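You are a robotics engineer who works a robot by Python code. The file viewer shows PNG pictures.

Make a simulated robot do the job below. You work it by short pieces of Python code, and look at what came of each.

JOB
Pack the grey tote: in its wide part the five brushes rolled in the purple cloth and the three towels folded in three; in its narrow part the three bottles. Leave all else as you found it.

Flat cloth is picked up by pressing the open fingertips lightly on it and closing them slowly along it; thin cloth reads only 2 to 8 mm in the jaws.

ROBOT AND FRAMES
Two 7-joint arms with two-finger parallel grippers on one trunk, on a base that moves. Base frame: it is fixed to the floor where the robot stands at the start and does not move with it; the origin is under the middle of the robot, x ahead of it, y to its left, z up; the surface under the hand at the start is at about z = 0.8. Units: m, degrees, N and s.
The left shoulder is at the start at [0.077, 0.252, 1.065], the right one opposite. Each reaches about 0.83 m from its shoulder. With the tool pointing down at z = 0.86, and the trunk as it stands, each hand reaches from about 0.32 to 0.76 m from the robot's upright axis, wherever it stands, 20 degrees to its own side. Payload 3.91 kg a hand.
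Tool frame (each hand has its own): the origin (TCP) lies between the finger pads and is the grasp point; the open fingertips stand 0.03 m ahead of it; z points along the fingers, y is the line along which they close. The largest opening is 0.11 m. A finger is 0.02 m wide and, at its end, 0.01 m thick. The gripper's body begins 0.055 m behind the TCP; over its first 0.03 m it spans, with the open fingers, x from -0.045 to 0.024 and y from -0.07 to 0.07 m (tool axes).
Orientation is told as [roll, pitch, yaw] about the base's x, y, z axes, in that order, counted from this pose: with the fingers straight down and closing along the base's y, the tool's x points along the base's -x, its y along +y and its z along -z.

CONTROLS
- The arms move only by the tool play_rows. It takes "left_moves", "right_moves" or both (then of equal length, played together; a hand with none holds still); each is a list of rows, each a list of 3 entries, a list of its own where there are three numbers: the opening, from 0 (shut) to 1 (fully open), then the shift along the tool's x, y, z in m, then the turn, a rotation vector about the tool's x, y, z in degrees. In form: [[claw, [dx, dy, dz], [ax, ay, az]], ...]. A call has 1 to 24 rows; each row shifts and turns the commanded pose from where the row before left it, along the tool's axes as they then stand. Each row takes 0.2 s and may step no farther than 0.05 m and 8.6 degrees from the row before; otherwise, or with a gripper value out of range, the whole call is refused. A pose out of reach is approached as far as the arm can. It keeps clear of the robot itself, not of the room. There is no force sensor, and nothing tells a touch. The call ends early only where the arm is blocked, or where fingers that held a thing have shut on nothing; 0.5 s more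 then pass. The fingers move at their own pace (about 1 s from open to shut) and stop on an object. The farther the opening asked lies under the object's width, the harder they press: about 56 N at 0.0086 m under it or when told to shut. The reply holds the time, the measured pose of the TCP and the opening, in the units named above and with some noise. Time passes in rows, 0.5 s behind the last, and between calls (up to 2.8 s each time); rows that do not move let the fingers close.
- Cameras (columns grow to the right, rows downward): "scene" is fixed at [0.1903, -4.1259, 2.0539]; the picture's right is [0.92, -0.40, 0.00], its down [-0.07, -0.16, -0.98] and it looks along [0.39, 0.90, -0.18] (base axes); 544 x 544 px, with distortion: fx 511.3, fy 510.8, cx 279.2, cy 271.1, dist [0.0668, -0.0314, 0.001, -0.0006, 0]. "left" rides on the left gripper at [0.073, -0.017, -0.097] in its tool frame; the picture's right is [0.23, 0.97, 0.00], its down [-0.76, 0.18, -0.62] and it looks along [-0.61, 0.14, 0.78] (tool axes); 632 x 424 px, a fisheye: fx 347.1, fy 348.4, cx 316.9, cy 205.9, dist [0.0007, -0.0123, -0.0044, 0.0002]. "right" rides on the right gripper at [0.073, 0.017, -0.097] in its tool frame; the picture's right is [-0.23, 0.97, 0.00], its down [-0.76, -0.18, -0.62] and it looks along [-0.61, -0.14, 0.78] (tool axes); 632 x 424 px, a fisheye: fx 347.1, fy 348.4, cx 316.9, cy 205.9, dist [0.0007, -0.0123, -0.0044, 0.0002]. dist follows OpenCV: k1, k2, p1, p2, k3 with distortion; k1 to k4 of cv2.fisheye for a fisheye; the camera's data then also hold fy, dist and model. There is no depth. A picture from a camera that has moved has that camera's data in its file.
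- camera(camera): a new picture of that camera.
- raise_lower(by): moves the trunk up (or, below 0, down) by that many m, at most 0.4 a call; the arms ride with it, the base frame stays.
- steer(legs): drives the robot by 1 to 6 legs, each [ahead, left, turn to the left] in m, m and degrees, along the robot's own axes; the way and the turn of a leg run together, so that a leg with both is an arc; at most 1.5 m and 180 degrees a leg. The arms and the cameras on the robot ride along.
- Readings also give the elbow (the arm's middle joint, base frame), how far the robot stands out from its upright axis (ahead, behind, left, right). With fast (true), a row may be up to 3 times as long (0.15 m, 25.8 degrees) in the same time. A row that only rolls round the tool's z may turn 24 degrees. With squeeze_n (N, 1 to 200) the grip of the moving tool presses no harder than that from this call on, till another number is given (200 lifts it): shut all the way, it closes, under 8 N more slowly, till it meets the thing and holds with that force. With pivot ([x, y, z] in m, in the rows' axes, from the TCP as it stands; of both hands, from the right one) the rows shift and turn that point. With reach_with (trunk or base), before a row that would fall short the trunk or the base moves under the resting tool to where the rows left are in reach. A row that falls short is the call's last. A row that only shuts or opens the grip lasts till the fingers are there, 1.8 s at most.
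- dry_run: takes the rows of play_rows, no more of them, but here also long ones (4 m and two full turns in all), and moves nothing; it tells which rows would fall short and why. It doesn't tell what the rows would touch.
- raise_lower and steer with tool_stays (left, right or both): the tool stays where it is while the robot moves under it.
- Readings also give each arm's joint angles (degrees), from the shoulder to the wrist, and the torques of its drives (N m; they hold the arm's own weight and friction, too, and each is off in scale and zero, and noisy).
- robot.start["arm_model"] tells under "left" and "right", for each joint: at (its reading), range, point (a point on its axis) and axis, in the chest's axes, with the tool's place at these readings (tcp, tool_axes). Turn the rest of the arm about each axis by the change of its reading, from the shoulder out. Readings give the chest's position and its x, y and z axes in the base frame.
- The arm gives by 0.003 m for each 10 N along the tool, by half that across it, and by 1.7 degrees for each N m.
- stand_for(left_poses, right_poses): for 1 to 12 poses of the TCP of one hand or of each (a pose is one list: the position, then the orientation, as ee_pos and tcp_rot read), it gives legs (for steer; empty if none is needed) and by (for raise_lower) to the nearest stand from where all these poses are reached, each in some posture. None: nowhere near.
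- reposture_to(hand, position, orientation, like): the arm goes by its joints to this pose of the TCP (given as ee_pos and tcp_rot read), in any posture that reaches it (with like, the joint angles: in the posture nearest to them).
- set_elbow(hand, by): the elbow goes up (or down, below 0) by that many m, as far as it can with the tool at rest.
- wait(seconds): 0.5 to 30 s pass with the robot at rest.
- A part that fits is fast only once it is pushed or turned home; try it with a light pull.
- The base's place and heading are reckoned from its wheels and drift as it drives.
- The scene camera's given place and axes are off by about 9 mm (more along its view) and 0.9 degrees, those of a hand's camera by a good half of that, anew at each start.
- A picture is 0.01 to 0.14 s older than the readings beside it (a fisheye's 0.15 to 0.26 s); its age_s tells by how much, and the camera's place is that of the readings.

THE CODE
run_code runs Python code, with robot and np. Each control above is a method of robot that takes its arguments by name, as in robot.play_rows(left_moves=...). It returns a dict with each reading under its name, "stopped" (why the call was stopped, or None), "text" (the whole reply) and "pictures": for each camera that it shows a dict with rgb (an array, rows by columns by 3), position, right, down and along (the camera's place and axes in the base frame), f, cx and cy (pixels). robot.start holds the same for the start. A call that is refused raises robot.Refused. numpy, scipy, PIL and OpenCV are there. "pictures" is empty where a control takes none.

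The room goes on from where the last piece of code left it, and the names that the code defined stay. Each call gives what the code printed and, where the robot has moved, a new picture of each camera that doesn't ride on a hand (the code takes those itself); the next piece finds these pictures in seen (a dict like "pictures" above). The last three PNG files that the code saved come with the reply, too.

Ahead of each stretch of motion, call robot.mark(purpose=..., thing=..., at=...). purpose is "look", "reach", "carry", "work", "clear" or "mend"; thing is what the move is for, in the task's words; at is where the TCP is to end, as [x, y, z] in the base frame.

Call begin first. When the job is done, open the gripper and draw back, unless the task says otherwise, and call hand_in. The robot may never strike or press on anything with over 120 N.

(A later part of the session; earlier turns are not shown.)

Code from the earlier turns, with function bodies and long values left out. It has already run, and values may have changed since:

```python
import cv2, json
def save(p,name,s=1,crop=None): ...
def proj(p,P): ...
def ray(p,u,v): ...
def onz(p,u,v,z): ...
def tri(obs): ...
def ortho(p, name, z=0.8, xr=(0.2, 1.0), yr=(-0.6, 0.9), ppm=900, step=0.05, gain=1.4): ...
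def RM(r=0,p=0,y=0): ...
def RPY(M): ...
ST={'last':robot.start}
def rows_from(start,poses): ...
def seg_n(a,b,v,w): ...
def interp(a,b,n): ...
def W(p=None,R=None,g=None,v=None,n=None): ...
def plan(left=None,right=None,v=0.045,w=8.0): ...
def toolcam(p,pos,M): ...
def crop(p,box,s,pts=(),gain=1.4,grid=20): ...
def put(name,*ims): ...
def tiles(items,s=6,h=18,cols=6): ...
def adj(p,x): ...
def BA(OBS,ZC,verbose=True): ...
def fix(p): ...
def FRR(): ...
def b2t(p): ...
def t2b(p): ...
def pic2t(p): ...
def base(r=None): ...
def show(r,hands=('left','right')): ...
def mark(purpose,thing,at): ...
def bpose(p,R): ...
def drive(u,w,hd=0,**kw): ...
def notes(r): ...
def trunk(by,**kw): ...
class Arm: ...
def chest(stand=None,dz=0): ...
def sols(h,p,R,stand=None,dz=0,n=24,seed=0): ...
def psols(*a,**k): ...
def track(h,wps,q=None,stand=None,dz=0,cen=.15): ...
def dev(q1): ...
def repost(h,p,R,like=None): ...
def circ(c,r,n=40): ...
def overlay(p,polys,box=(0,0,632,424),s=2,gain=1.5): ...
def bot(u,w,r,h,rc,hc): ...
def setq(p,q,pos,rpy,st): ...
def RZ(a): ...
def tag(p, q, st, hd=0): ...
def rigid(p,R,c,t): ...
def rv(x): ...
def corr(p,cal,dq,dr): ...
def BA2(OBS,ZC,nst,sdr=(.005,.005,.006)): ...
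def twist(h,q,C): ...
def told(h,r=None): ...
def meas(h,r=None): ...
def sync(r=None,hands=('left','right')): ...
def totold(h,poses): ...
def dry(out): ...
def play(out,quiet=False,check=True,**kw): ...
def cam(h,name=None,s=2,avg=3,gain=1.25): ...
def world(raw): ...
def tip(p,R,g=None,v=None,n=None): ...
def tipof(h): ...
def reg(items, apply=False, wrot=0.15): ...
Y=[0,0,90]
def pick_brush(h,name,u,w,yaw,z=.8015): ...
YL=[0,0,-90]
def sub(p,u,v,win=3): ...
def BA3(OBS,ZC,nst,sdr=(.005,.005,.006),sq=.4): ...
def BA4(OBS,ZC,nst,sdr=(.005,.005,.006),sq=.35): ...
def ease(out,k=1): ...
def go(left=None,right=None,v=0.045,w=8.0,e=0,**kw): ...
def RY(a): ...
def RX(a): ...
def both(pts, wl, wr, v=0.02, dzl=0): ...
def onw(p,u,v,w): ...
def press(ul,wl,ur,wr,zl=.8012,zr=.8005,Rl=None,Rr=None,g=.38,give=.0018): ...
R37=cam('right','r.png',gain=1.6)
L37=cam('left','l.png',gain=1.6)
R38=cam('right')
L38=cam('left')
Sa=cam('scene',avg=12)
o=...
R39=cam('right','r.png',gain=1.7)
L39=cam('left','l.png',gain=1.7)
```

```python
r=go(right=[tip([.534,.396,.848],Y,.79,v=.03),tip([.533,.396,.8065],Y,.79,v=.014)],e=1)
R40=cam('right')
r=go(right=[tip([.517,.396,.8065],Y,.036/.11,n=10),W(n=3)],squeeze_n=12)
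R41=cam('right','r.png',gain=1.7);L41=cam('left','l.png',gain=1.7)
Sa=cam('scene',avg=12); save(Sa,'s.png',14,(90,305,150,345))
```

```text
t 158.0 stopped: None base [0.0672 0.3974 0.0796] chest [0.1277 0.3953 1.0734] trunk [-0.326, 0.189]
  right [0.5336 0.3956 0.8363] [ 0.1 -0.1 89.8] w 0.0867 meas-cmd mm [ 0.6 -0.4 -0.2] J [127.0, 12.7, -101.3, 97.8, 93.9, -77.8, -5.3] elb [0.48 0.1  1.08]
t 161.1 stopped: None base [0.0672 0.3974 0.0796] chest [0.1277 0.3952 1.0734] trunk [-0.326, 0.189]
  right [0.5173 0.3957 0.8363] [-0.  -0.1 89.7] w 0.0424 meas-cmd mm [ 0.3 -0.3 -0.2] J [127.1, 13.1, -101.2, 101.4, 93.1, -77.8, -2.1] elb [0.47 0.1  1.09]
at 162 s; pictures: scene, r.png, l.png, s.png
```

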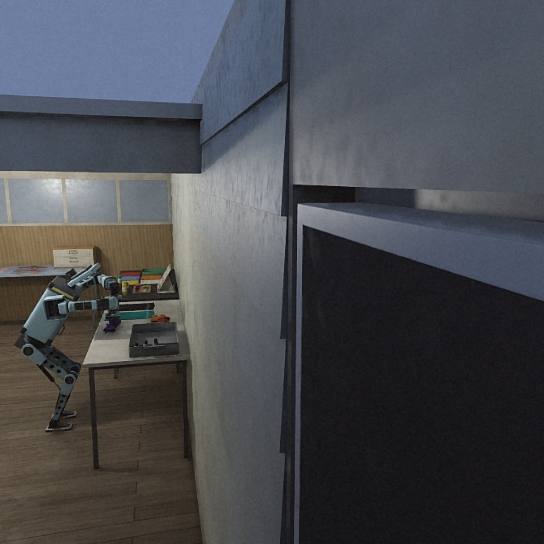

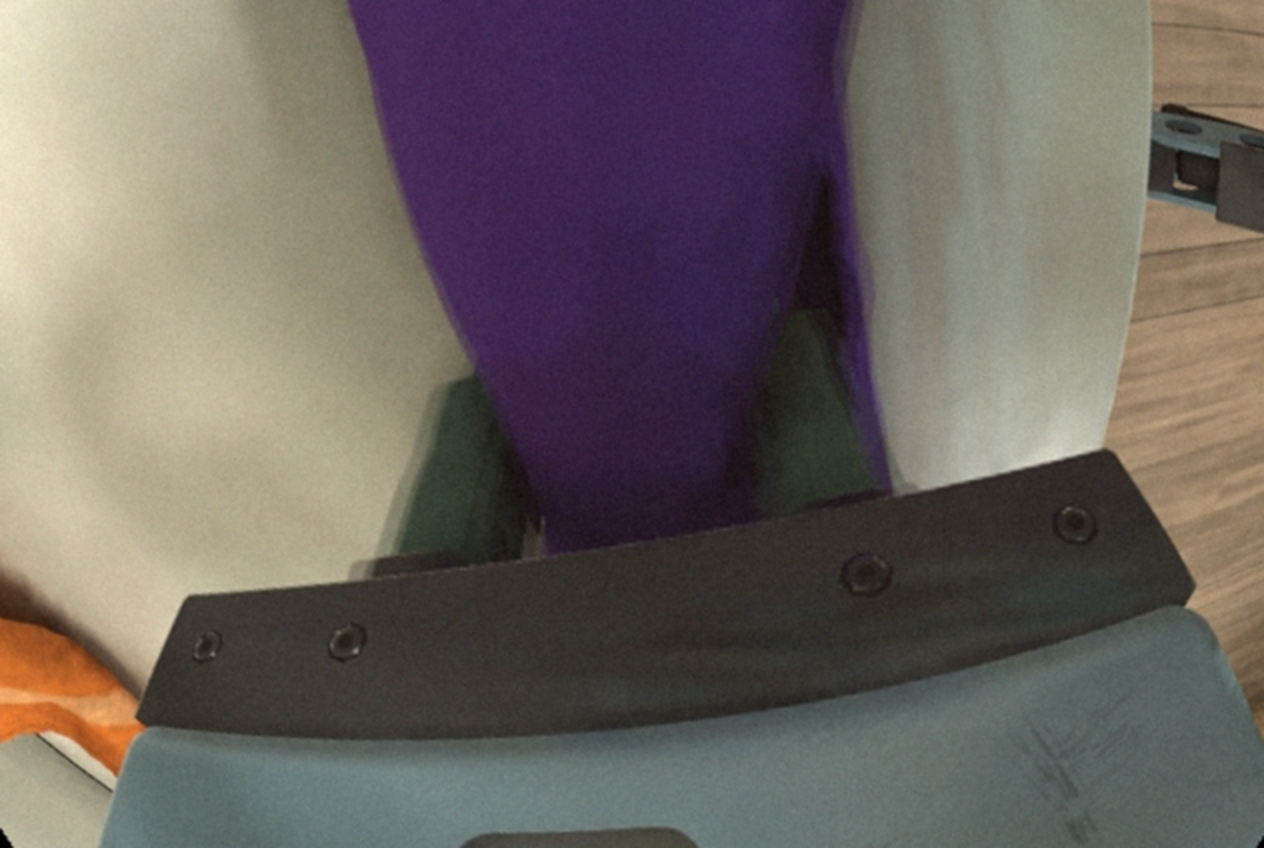

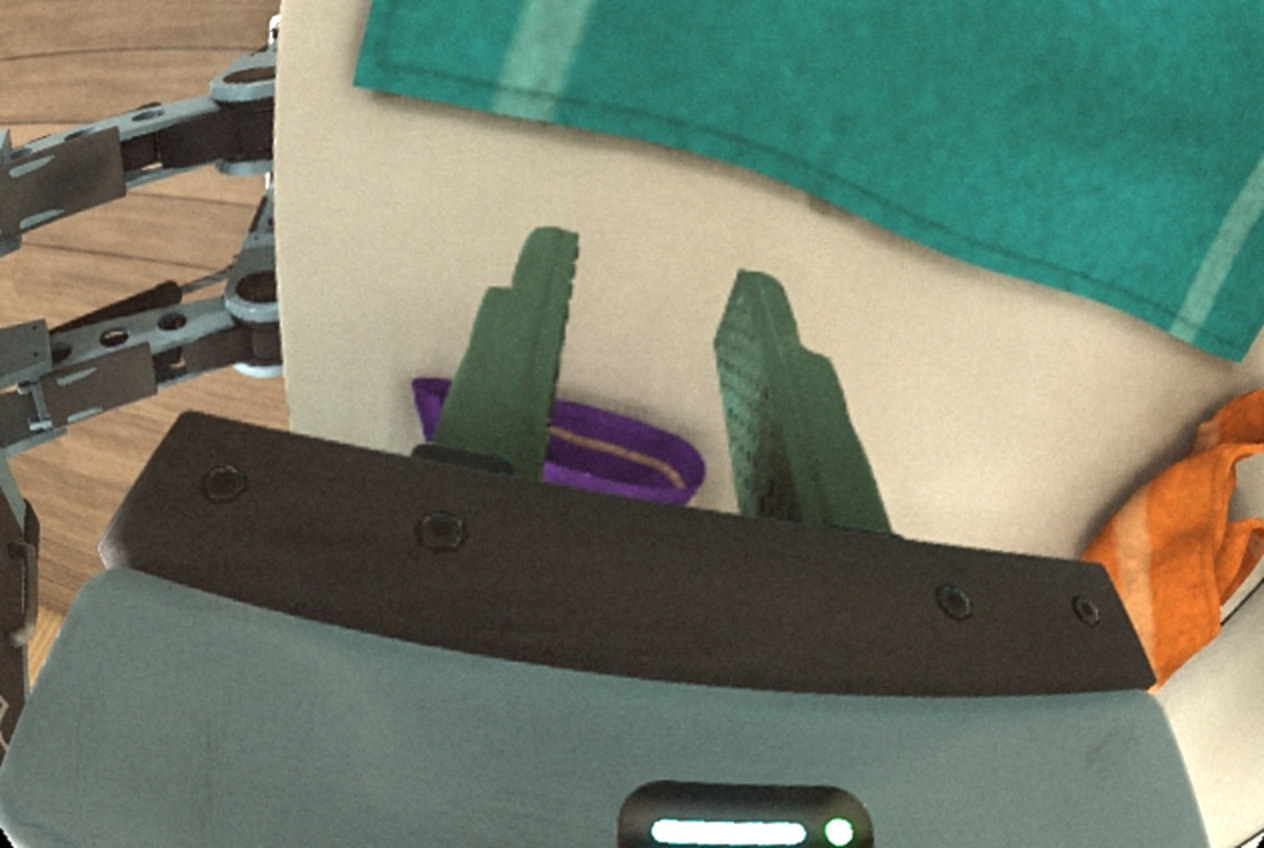

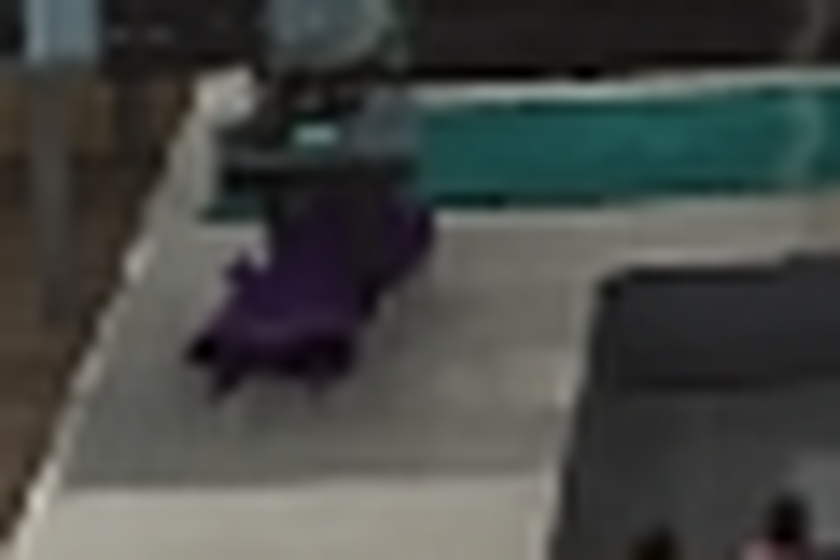

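```python
R42=cam('right','r.png',gain=1.9,avg=1);L42=cam('left',avg=3)
put('l.png',crop(L42,(180,160,400,270),5,gain=2.2))
Sa=cam('scene',avg=16); save({'rgb':np.clip(Sa['rgb']*1.6,0,255)},'s.png',18,(95,305,140,345))
r=robot.wait(seconds=0.5);ST['last']=r;show(r)
```

```text
t 163.0 stopped: None base [0.0672 0.3974 0.0796] chest [0.1277 0.3952 1.0734] trunk [-0.326, 0.189]
  left [0.5203 0.6405 0.9298] [ -0.   -0.1 -90.2] w 0.033 meas-cmd mm [ 0.  -0.1  0.1] J [148.5, 52.9, -111.4, 118.3, 104.1, -82.8, -28.6] elb [0.35 0.9  1.15]
  right [0.5173 0.3957 0.8365] [ 0.1 -0.1 89.7] w 0.0344 meas-cmd mm [ 0.3 -0.3 -0. ] J [127.1, 13.1, -101.2, 101.4, 93.1, -77.8, -2.1] elb [0.47 0.1  1.08]
at 163 s; pictures: scene, r.png, l.png, s.png
```

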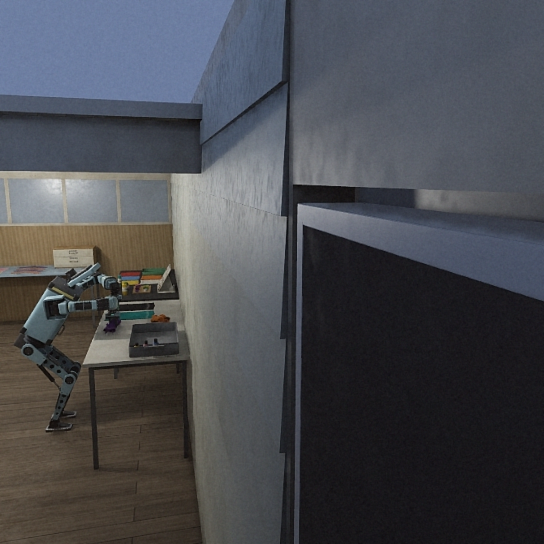

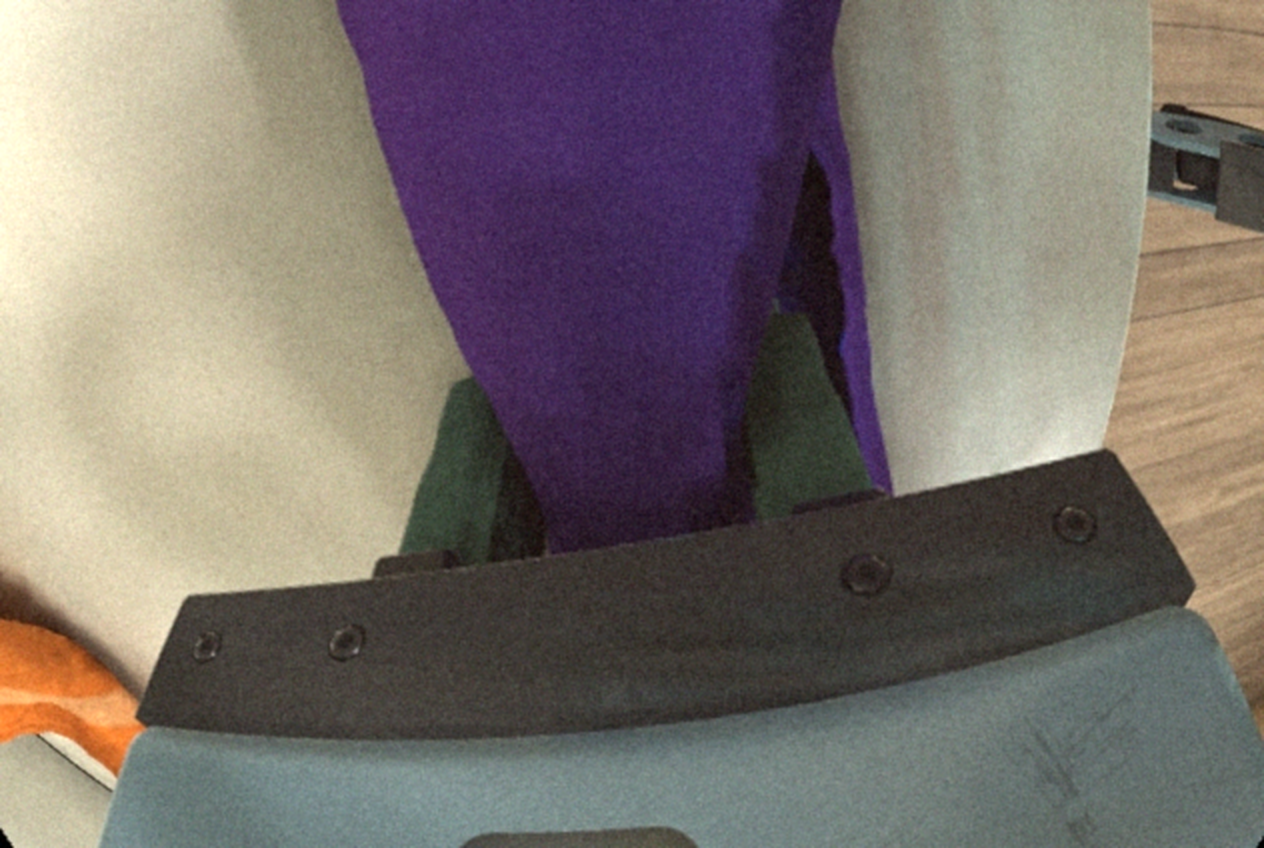

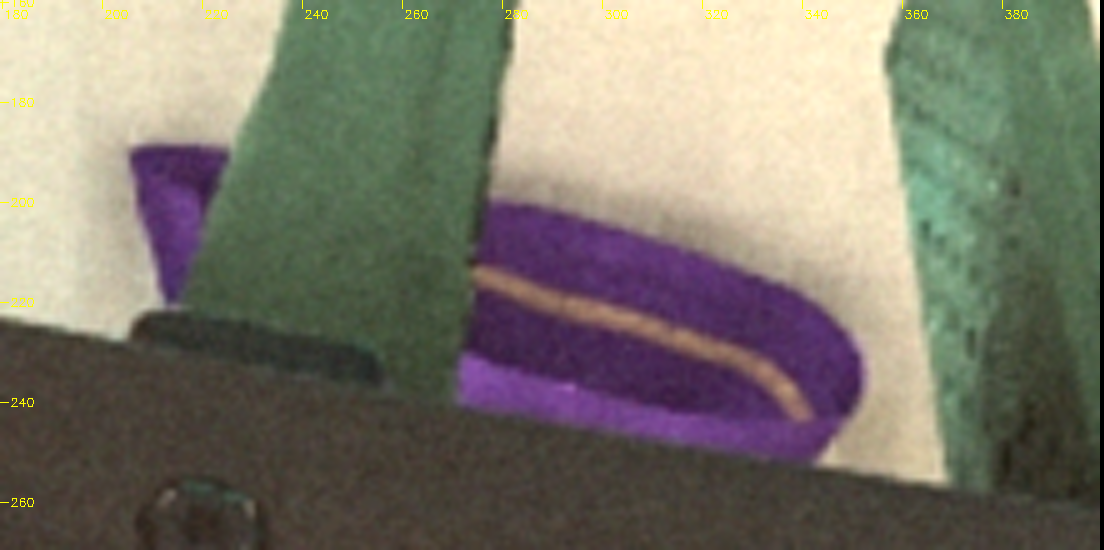

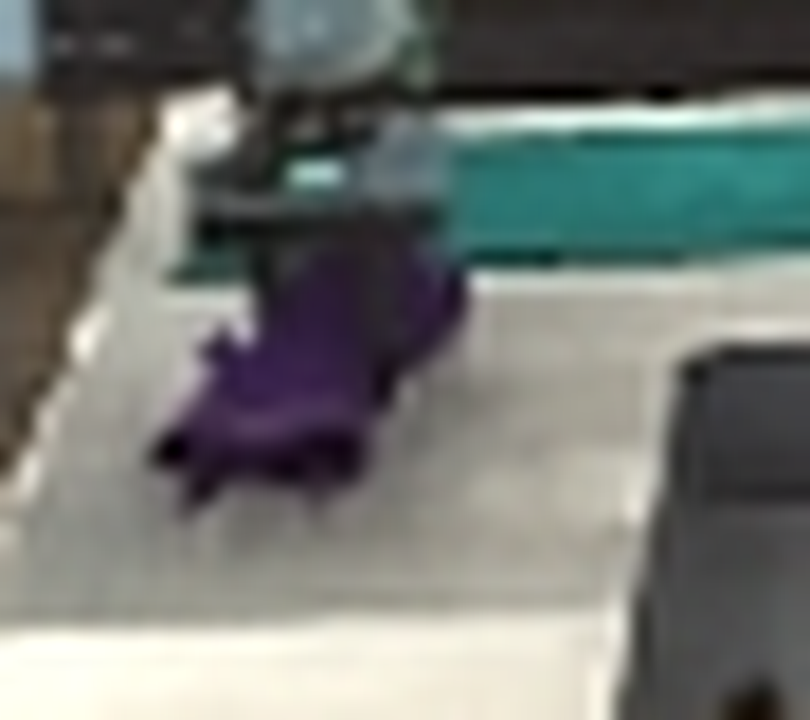

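```python
r=go(right=[W(g=.027/.11)],squeeze_n=10)
print(r['right_width'])
R43=cam('right','a.png',gain=1.9,avg=2)
```

```text
t 163.5 stopped: None base [0.0672 0.3974 0.0796] chest [0.1277 0.3952 1.0734] trunk [-0.326, 0.189]
  right [0.5171 0.3957 0.8365] [ 0.1 -0.1 89.7] w 0.0339 meas-cmd mm [ 0.1 -0.3 -0. ] J [127.0, 13.1, -101.2, 101.4, 93.1, -77.8, -2.1] elb [0.47 0.1  1.08]
0.0339
at 164 s; pictures: scene, a.png
```

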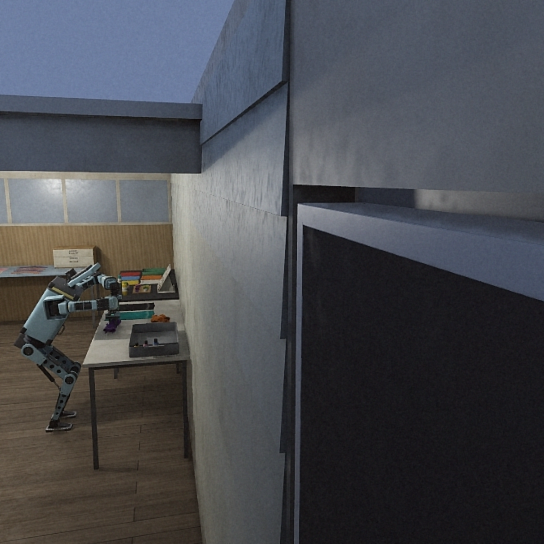

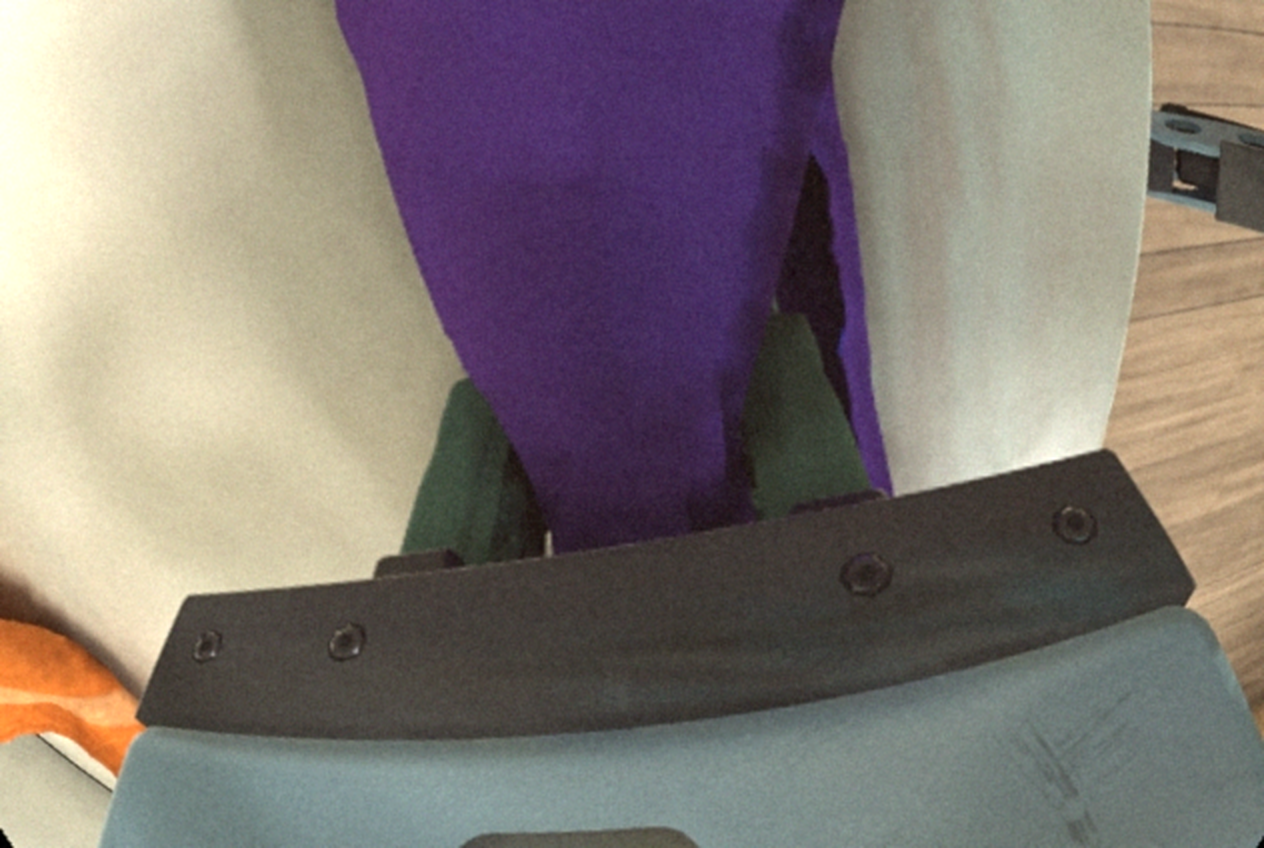

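```python
mark('carry','roll of brushes',[.857,-.25,.84])
RLv=RX(-38)@RM(*YL)
o=plan(right=[tip([.517,.396,.825],Y,v=.01),tip([.52,.396,.87],RY(-25)@RM(*Y),v=.02)],left=[tip([.52,.645,.905],RX(-12)@RM(*YL),.7),tip([.52,.66,.92],RLv,1)])
r=play(ease(o,2))
R44=cam('right','r.png',gain=1.7);L44=cam('left','l.png',gain=1.6)
Sa=cam('scene',avg=16); save({'rgb':np.clip(Sa['rgb']*1.6,0,255)},'s.png',18,(95,300,140,340))
```

```text
t 165.9 stopped: None base [0.0672 0.3974 0.0796] chest [0.1276 0.395  1.0738] trunk [-0.326, 0.189]
  left [0.5204 0.6788 0.9427] [ -0.1 -37.9 -90. ] w 0.1085 meas-cmd mm [ 0.4  0.3 -0.9] J [137.8, 74.4, -102.9, 112.7, 126.5, -68.4, -58.3] elb [0.26 0.96 1.09]
  right [0.5081 0.3961 0.897 ] [-24.9  -0.   89.6] w 0.0342 meas-cmd mm [ 0.8  0.1 -0.2] J [138.9, 12.1, -103.5, 118.1, 75.9, -79.5, 18.7] elb [0.46 0.1  1.15]
at 166 s; pictures: scene, r.png, l.png, s.png
```

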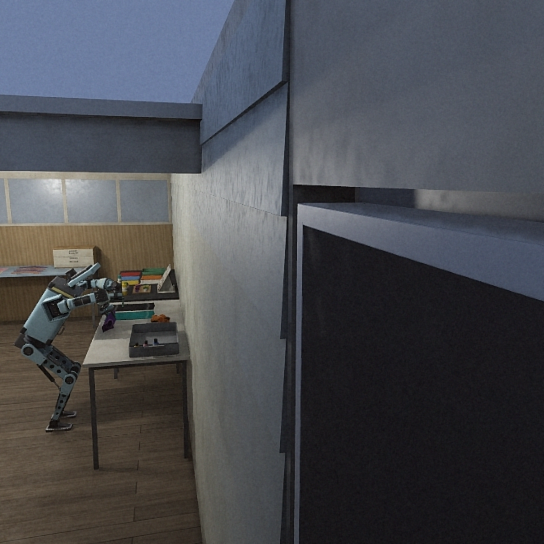

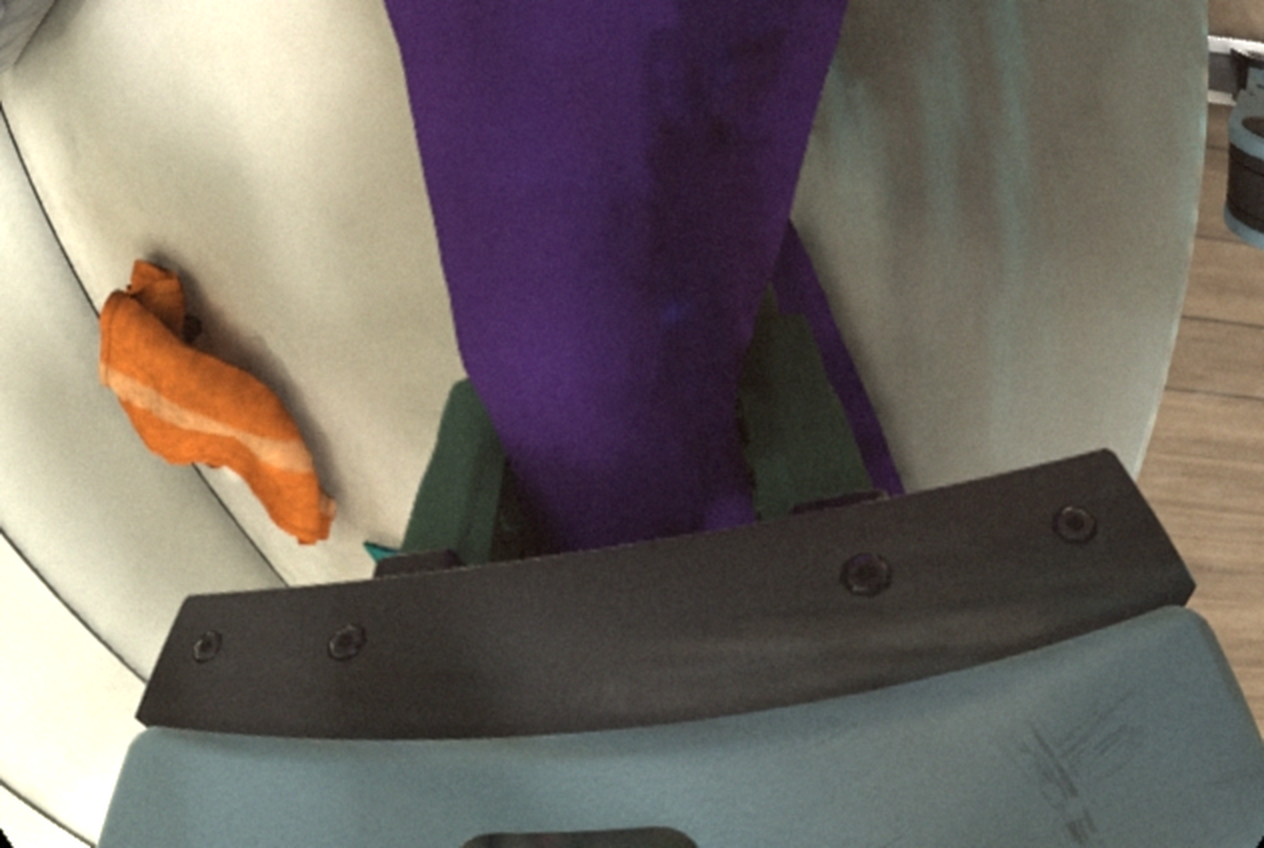

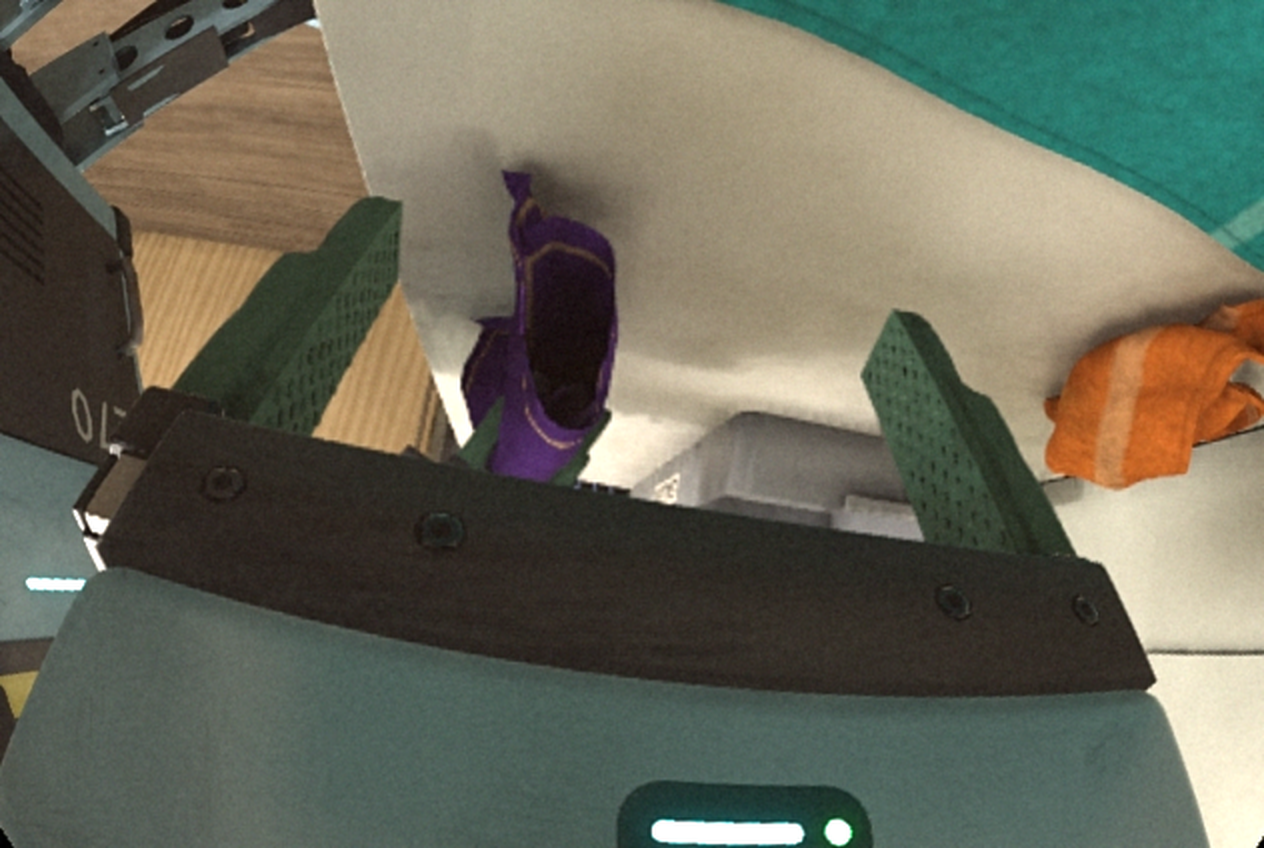

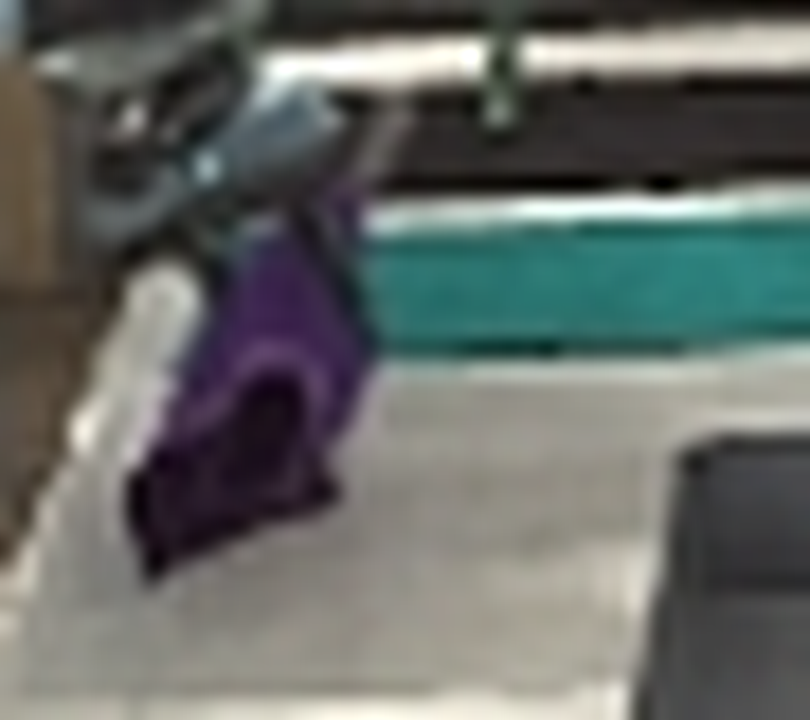

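```python
L44b=cam('left',avg=24)
def view(p,center,size,ppm=2500,gain=1.5,gamma=1.0,up=(0,0,1)):
    o=np.asarray(p['position']);c=np.array(center,float);d=(c-o)/np.linalg.norm(c-o);r=np.cross(d,up);r/=np.linalg.norm(r);dn=np.cross(d,r)
    W_,H_=int(size[0]*ppm),int(size[1]*ppm);a=(np.arange(W_)-W_/2)/ppm;b=(np.arange(H_)-H_/2)/ppm
    P=c+a[None,:,None]*r+b[:,None,None]*dn;uv=proj(p,P).astype(np.float32)
    im=cv2.remap(np.asarray(p['rgb']).astype(np.uint8),uv[...,0],uv[...,1],cv2.INTER_CUBIC).astype(float)/255
    return (np.clip(im*gain,0,1)**gamma*255).astype(np.uint8)
put('a.png',view(L44b,[.52,.53,.865],(.14,.16),5000,gain=2.2,gamma=.6))
print([onw(L44b,u,v,.535)[[0,2]] for u,v in[(252,86),(270,105),(285,109),(305,125),(308,165),(300,203),(285,214),(268,195),(262,160)]])
```

```text
[array([0.4679, 0.8203]), array([0.4869, 0.8356]), array([0.5   , 0.8366]), array([0.519 , 0.8478]), array([0.5269, 0.8822]), array([0.5255, 0.914 ]), array([0.5156, 0.9246]), array([0.5002, 0.9125]), array([0.4903, 0.8854])]
at 166 s; pictures: a.png
```

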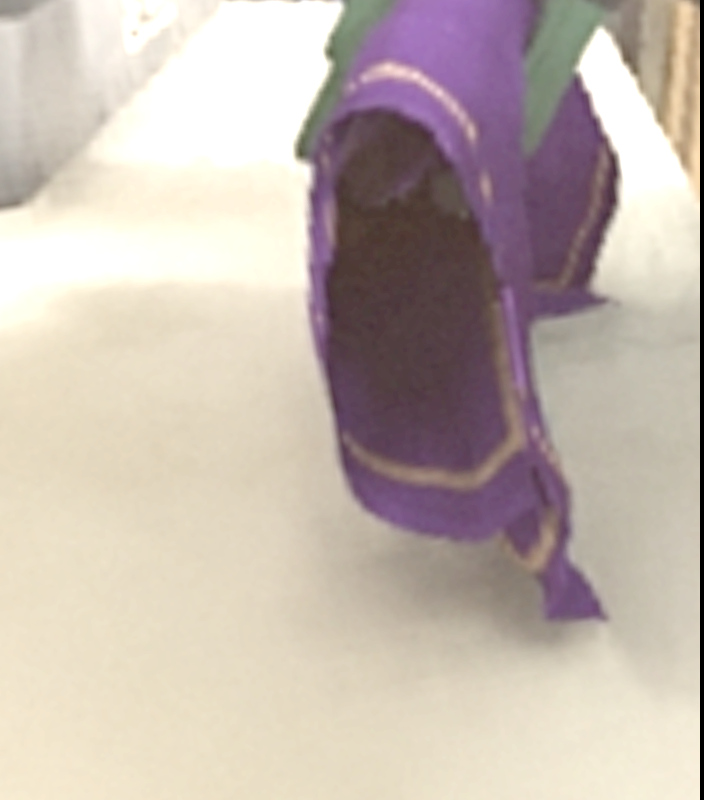

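```python
mark('mend','roll of brushes',[.56,.396,.837])
r=go(right=[tip([.54,.396,.85],RY(-8)@RM(*Y),v=.02),tip([.553,.396,.825],Y,v=.014),tip([.555,.396,.8075],Y,v=.009)],quiet=True)
L45=cam('left',avg=6)
r=go(right=[W(g=.053/.11,n=8),W(n=2)],squeeze_n=10)
L46=cam('left',avg=10);R46=cam('right','r.png',gain=1.7)
put('a.png',view(L45,[.545,.53,.83],(.16,.12),4000,gain=2.2,gamma=.6),view(L46,[.545,.53,.83],(.16,.12),4000,gain=2.2,gamma=.6))
```

```text
NOTE ['stopped in row 4 (right hand): the held thing left the tool; the commanded pose is now the measured one']
t 167.3 stopped: stopped in row 4 (right hand): the held thing left the tool; the commanded pose is now the measured one base [0.0672 0.3974 0.0796] chest [0.1274 0.3951 1.0738] trunk [-0.326, 0.188]
  right [0.5407 0.3957 0.8721] [-5.8 -0.1 89.7] w 0.0269 meas-cmd mm [-14.3  -0.3  34.6] J [131.7, 13.1, -100.6, 100.8, 92.2, -78.4, -2.4] elb [0.47 0.1  1.11]
Traceback (most recent call last):
  File "code60", line 3, in <module>
    r=go(right=[tip([.54,.396,.85],RY(-8)@RM(*Y),v=.02),tip([.553,.396,.825],Y,v=.014),tip([.555,.396,.8075],Y,v=.009)],quiet=True)
  File "code40", line 45, in go
    return play(o,**kw)
  File "code19", line 44, in play
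    show(r,tuple(out)); sync(r,tuple(out)); raise RuntimeError('STOPPED %s'%r['stopped'])
                                            ^^^^^^^^^^^^^^^^^^^^^^^^^^^^^^^^^^^^^^^^^^^^^
RuntimeError: STOPPED stopped in row 4 (right hand): the held thing left the tool; the commanded pose is now the measured one
at 167 s; pictures: scene
```

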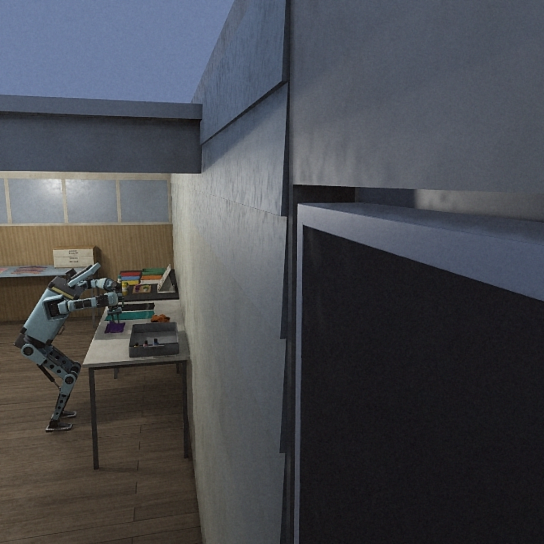

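```python
L46=cam('left','l.png',avg=8,gain=1.6);R46=cam('right','r.png',gain=1.7)
Sa=cam('scene',avg=16); save({'rgb':np.clip(Sa['rgb']*1.6,0,255)},'s.png',18,(95,305,140,345))
```

```text
at 167 s; pictures: l.png, r.png, s.png
```

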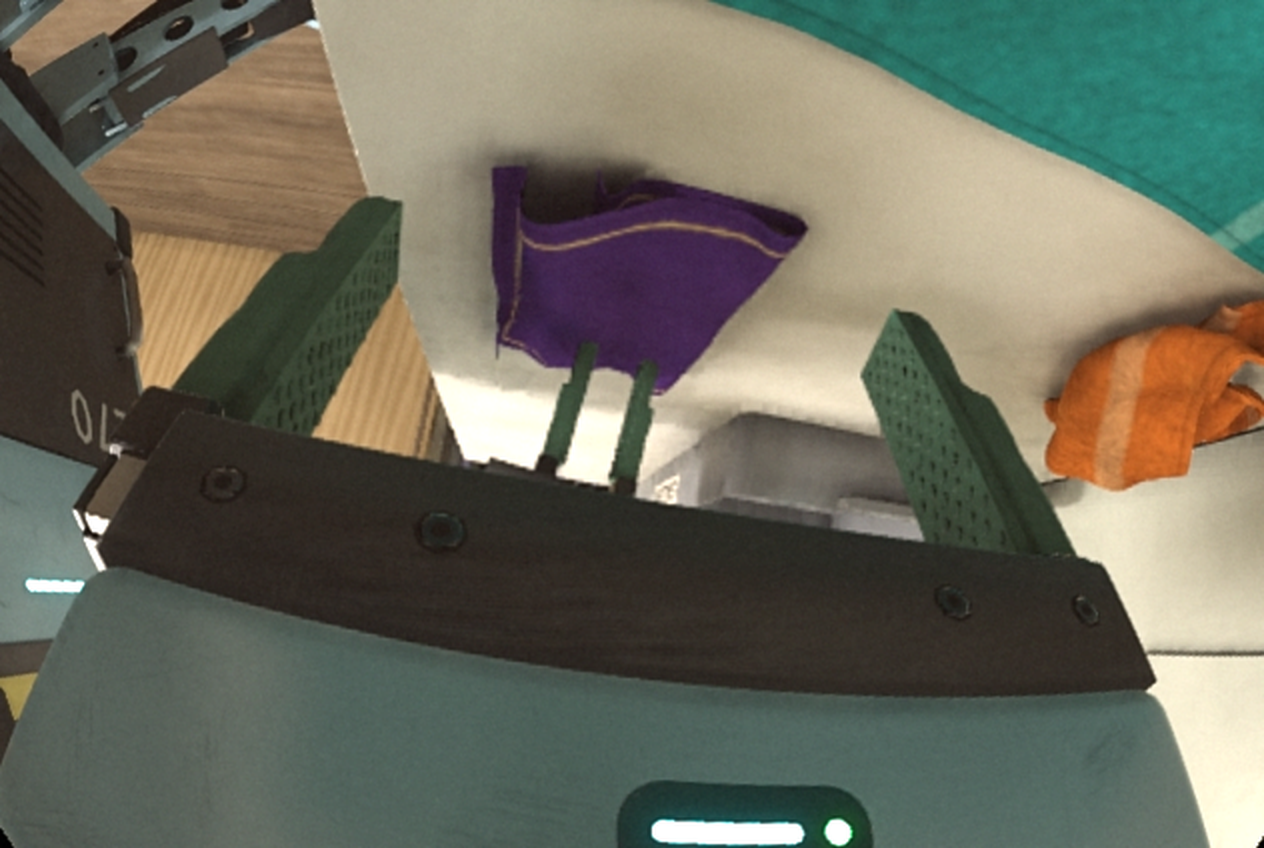

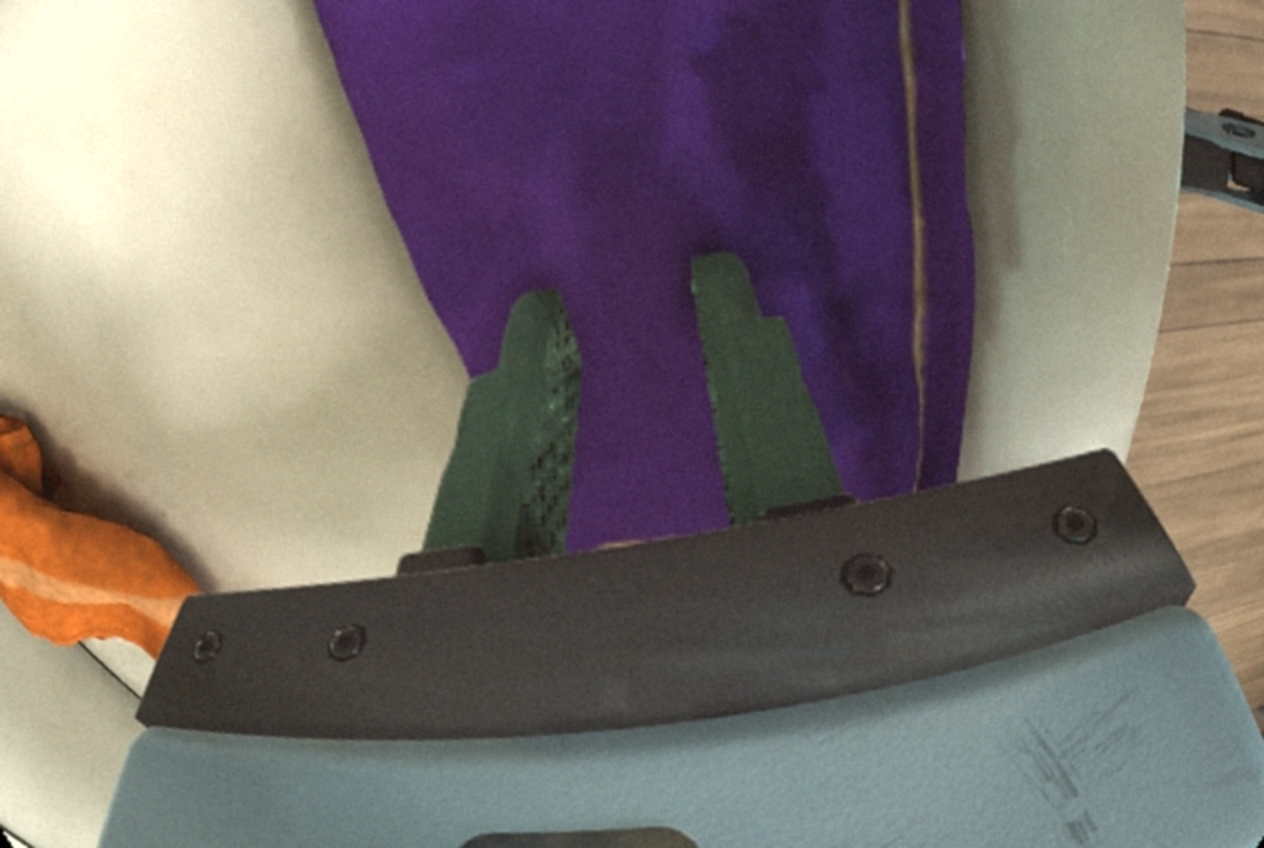

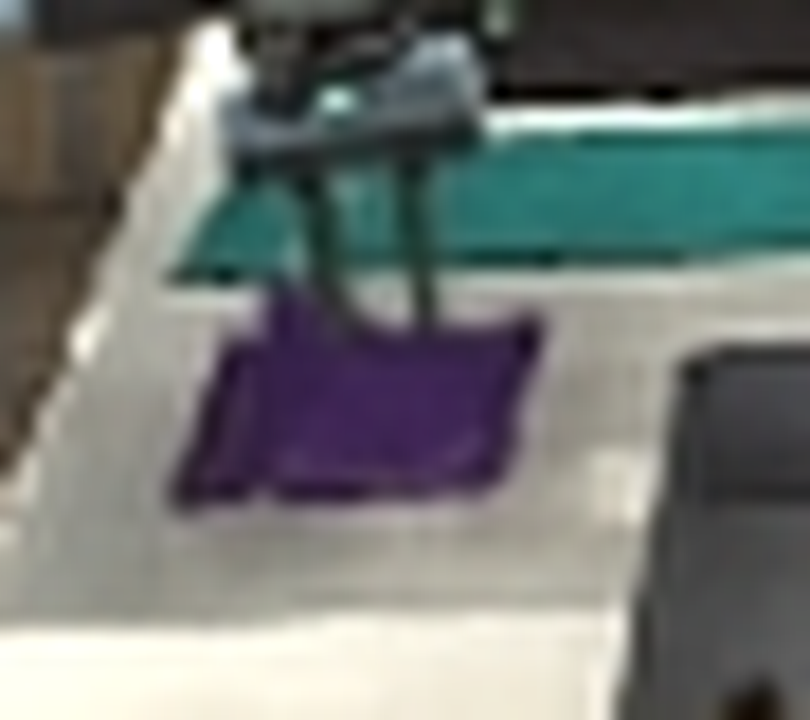

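```python
put('a.png',view(L46,[.54,.53,.815],(.22,.12),4000,gain=2.2,gamma=.6))
mark('mend','purple cloth',[.48,.28,.90])
o=plan(right=[tip([.535,.37,.875],Y,.4),tip([.49,.285,.885],Y,.5)],left=[tip([.51,.60,.905],RX(-20)@RM(*YL),.7),tip([.49,.525,.885],YL,.5)])
r=play(ease(o,2));sync()
R47=cam('right',gain=1.7,avg=6);L47=cam('left',gain=1.7,avg=6)
put('r.png',crop(L47,(180,20,560,280),2,gain=2.2),crop(R47,(80,20,440,280),2,gain=2.2))
put('b.png',ortho(L47,None,z=.81,xr=(.40,.66),yr=(.34,.60),ppm=2400,step=.02,gain=2),ortho(R47,None,z=.81,xr=(.40,.66),yr=(.20,.46),ppm=2400,step=.02,gain=2))
```

```text
t 169.5 stopped: None base [0.0673 0.3974 0.0796] chest [0.128  0.3952 1.0713] trunk [-0.326, 0.188]
  left [0.4902 0.5255 0.9141] [  0.    0.1 -90.1] w 0.0685 meas-cmd mm [ 0.2  0.5 -0.9] J [145.9, 35.5, -108.5, 120.9, 104.6, -77.1, -9.4] elb [0.41 0.82 1.17]
  right [0.4902 0.2851 0.9148] [-0.2 -0.  89.9] w 0.054 meas-cmd mm [ 0.2  0.1 -0.2] J [136.8, 33.5, -97.6, 119.3, 101.0, -83.3, -5.5] elb [ 0.43 -0.02  1.13]
at 170 s; pictures: scene, a.png, r.png, b.png
```

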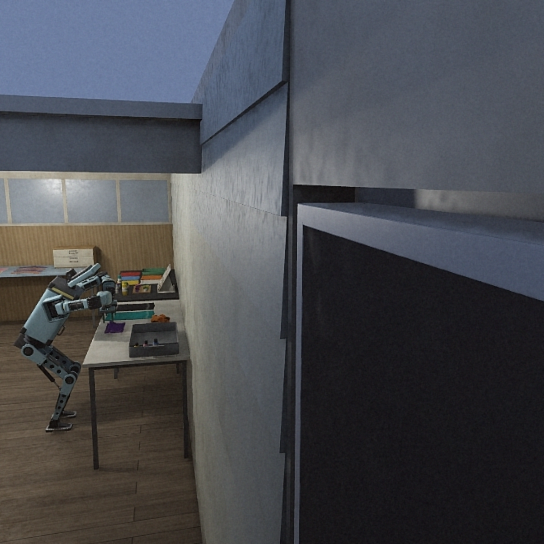

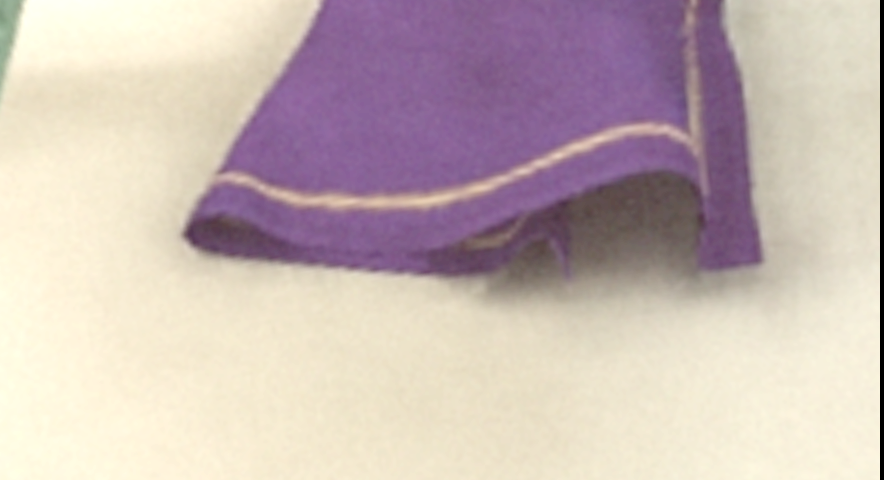

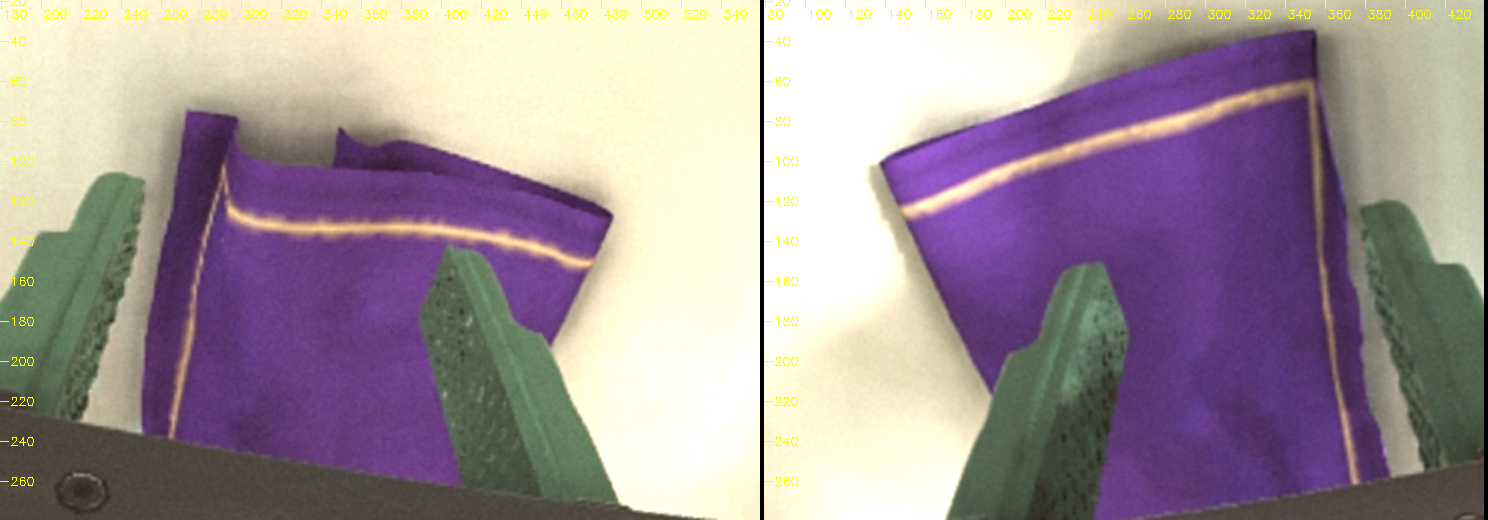

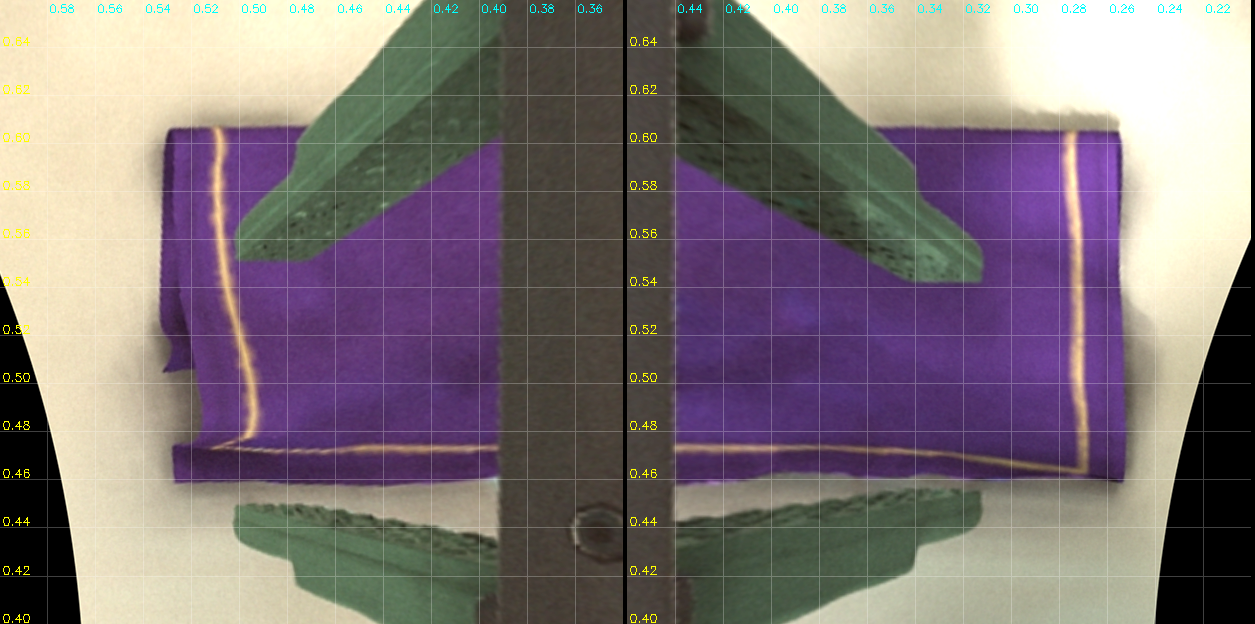

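```python
mark('mend','purple cloth',[.47,.28,.83])
go(left=[tip([.472,.512,.845],YL,.33)],right=[tip([.471,.281,.845],Y,.33)],quiet=True)
z=press(.471,.512,.470,.281,zl=.8022,zr=.8008,g=.33)
r=go(left=[tip([.471,.512,z['left']],YL,.31),tip([.486,.512,z['left']],YL,.04,n=7),W(g=0,n=2)],right=[tip([.470,.281,z['right']],Y,.31),tip([.485,.281,z['right']],Y,.04,n=7),W(g=0,n=2)],squeeze_n=25)
assert min(r['left_width'],r['right_width'])>.001
r=go(**both([(.488,.815,0),(.50,.845,2),(.53,.878,6)],.512,.281,v=.02),e=2)
R48=cam('right','r.png',gain=1.7);L48=cam('left','l.png',gain=1.7)
```

```text
t 172.6 stopped: None base [0.0672 0.3974 0.0796] chest [0.1273 0.3952 1.0733] trunk [-0.326, 0.188]
  left [0.471  0.5118 0.8347] [  0.1  -0.1 -90. ] w 0.0365 meas-cmd mm [-0.  -0.2  2.5] J [138.6, 31.6, -115.1, 123.8, 93.0, -69.0, -1.3] elb [0.43 0.8  1.13]
  right [0.4699 0.2811 0.8327] [-0.   0.  89.9] w 0.0379 meas-cmd mm [-0.1  0.1  1.9] J [128.1, 33.9, -103.6, 123.5, 88.6, -77.5, -0.6] elb [ 0.44 -0.02  1.08]
contact [0.471  0.5117 0.8047] [0.4699 0.281  0.8027] {'left': np.float64(0.8029040982229483), 'right': np.float64(0.8008746005220065)}
t 176.8 stopped: None base [0.0673 0.3974 0.1796] chest [0.1273 0.3954 1.0748] trunk [-0.326, 0.188]
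  left [0.4855 0.5121 0.8351] [ -0.3  -0.2 -89.9] w 0.0021 meas-cmd mm [-0.5  0.1  2.2] J [137.7, 31.4, -114.8, 120.6, 94.0, -69.3, -4.3] elb [0.43 0.8  1.13]
  right [0.4852 0.2811 0.8328] [-0.1 -0.  90.2] w 0.0015 meas-cmd mm [0.2 0.1 1.9] J [127.9, 33.5, -103.8, 120.4, 89.0, -77.1, -3.6] elb [ 0.44 -0.02  1.09]
t 178.7 stopped: None base [0.0672 0.3974 0.0796] chest [0.1277 0.3952 1.0731] trunk [-0.326, 0.188]
  left [0.5329 0.5121 0.9091] [ -5.8   0.2 -90. ] w 0.0021 meas-cmd mm [-0.3  0.1  1.2] J [142.3, 30.1, -108.5, 106.7, 110.3, -79.8, -18.9] elb [0.43 0.79 1.16]
  right [0.5329 0.2808 0.9078] [ 5.9 -0.1 90.2] w 0.0015 meas-cmd mm [-0.2 -0.2 -0. ] J [133.7, 31.4, -97.8, 106.3, 105.0, -85.9, -16.7] elb [ 0.44 -0.    1.12]
at 179 s; pictures: scene, r.png, l.png
```

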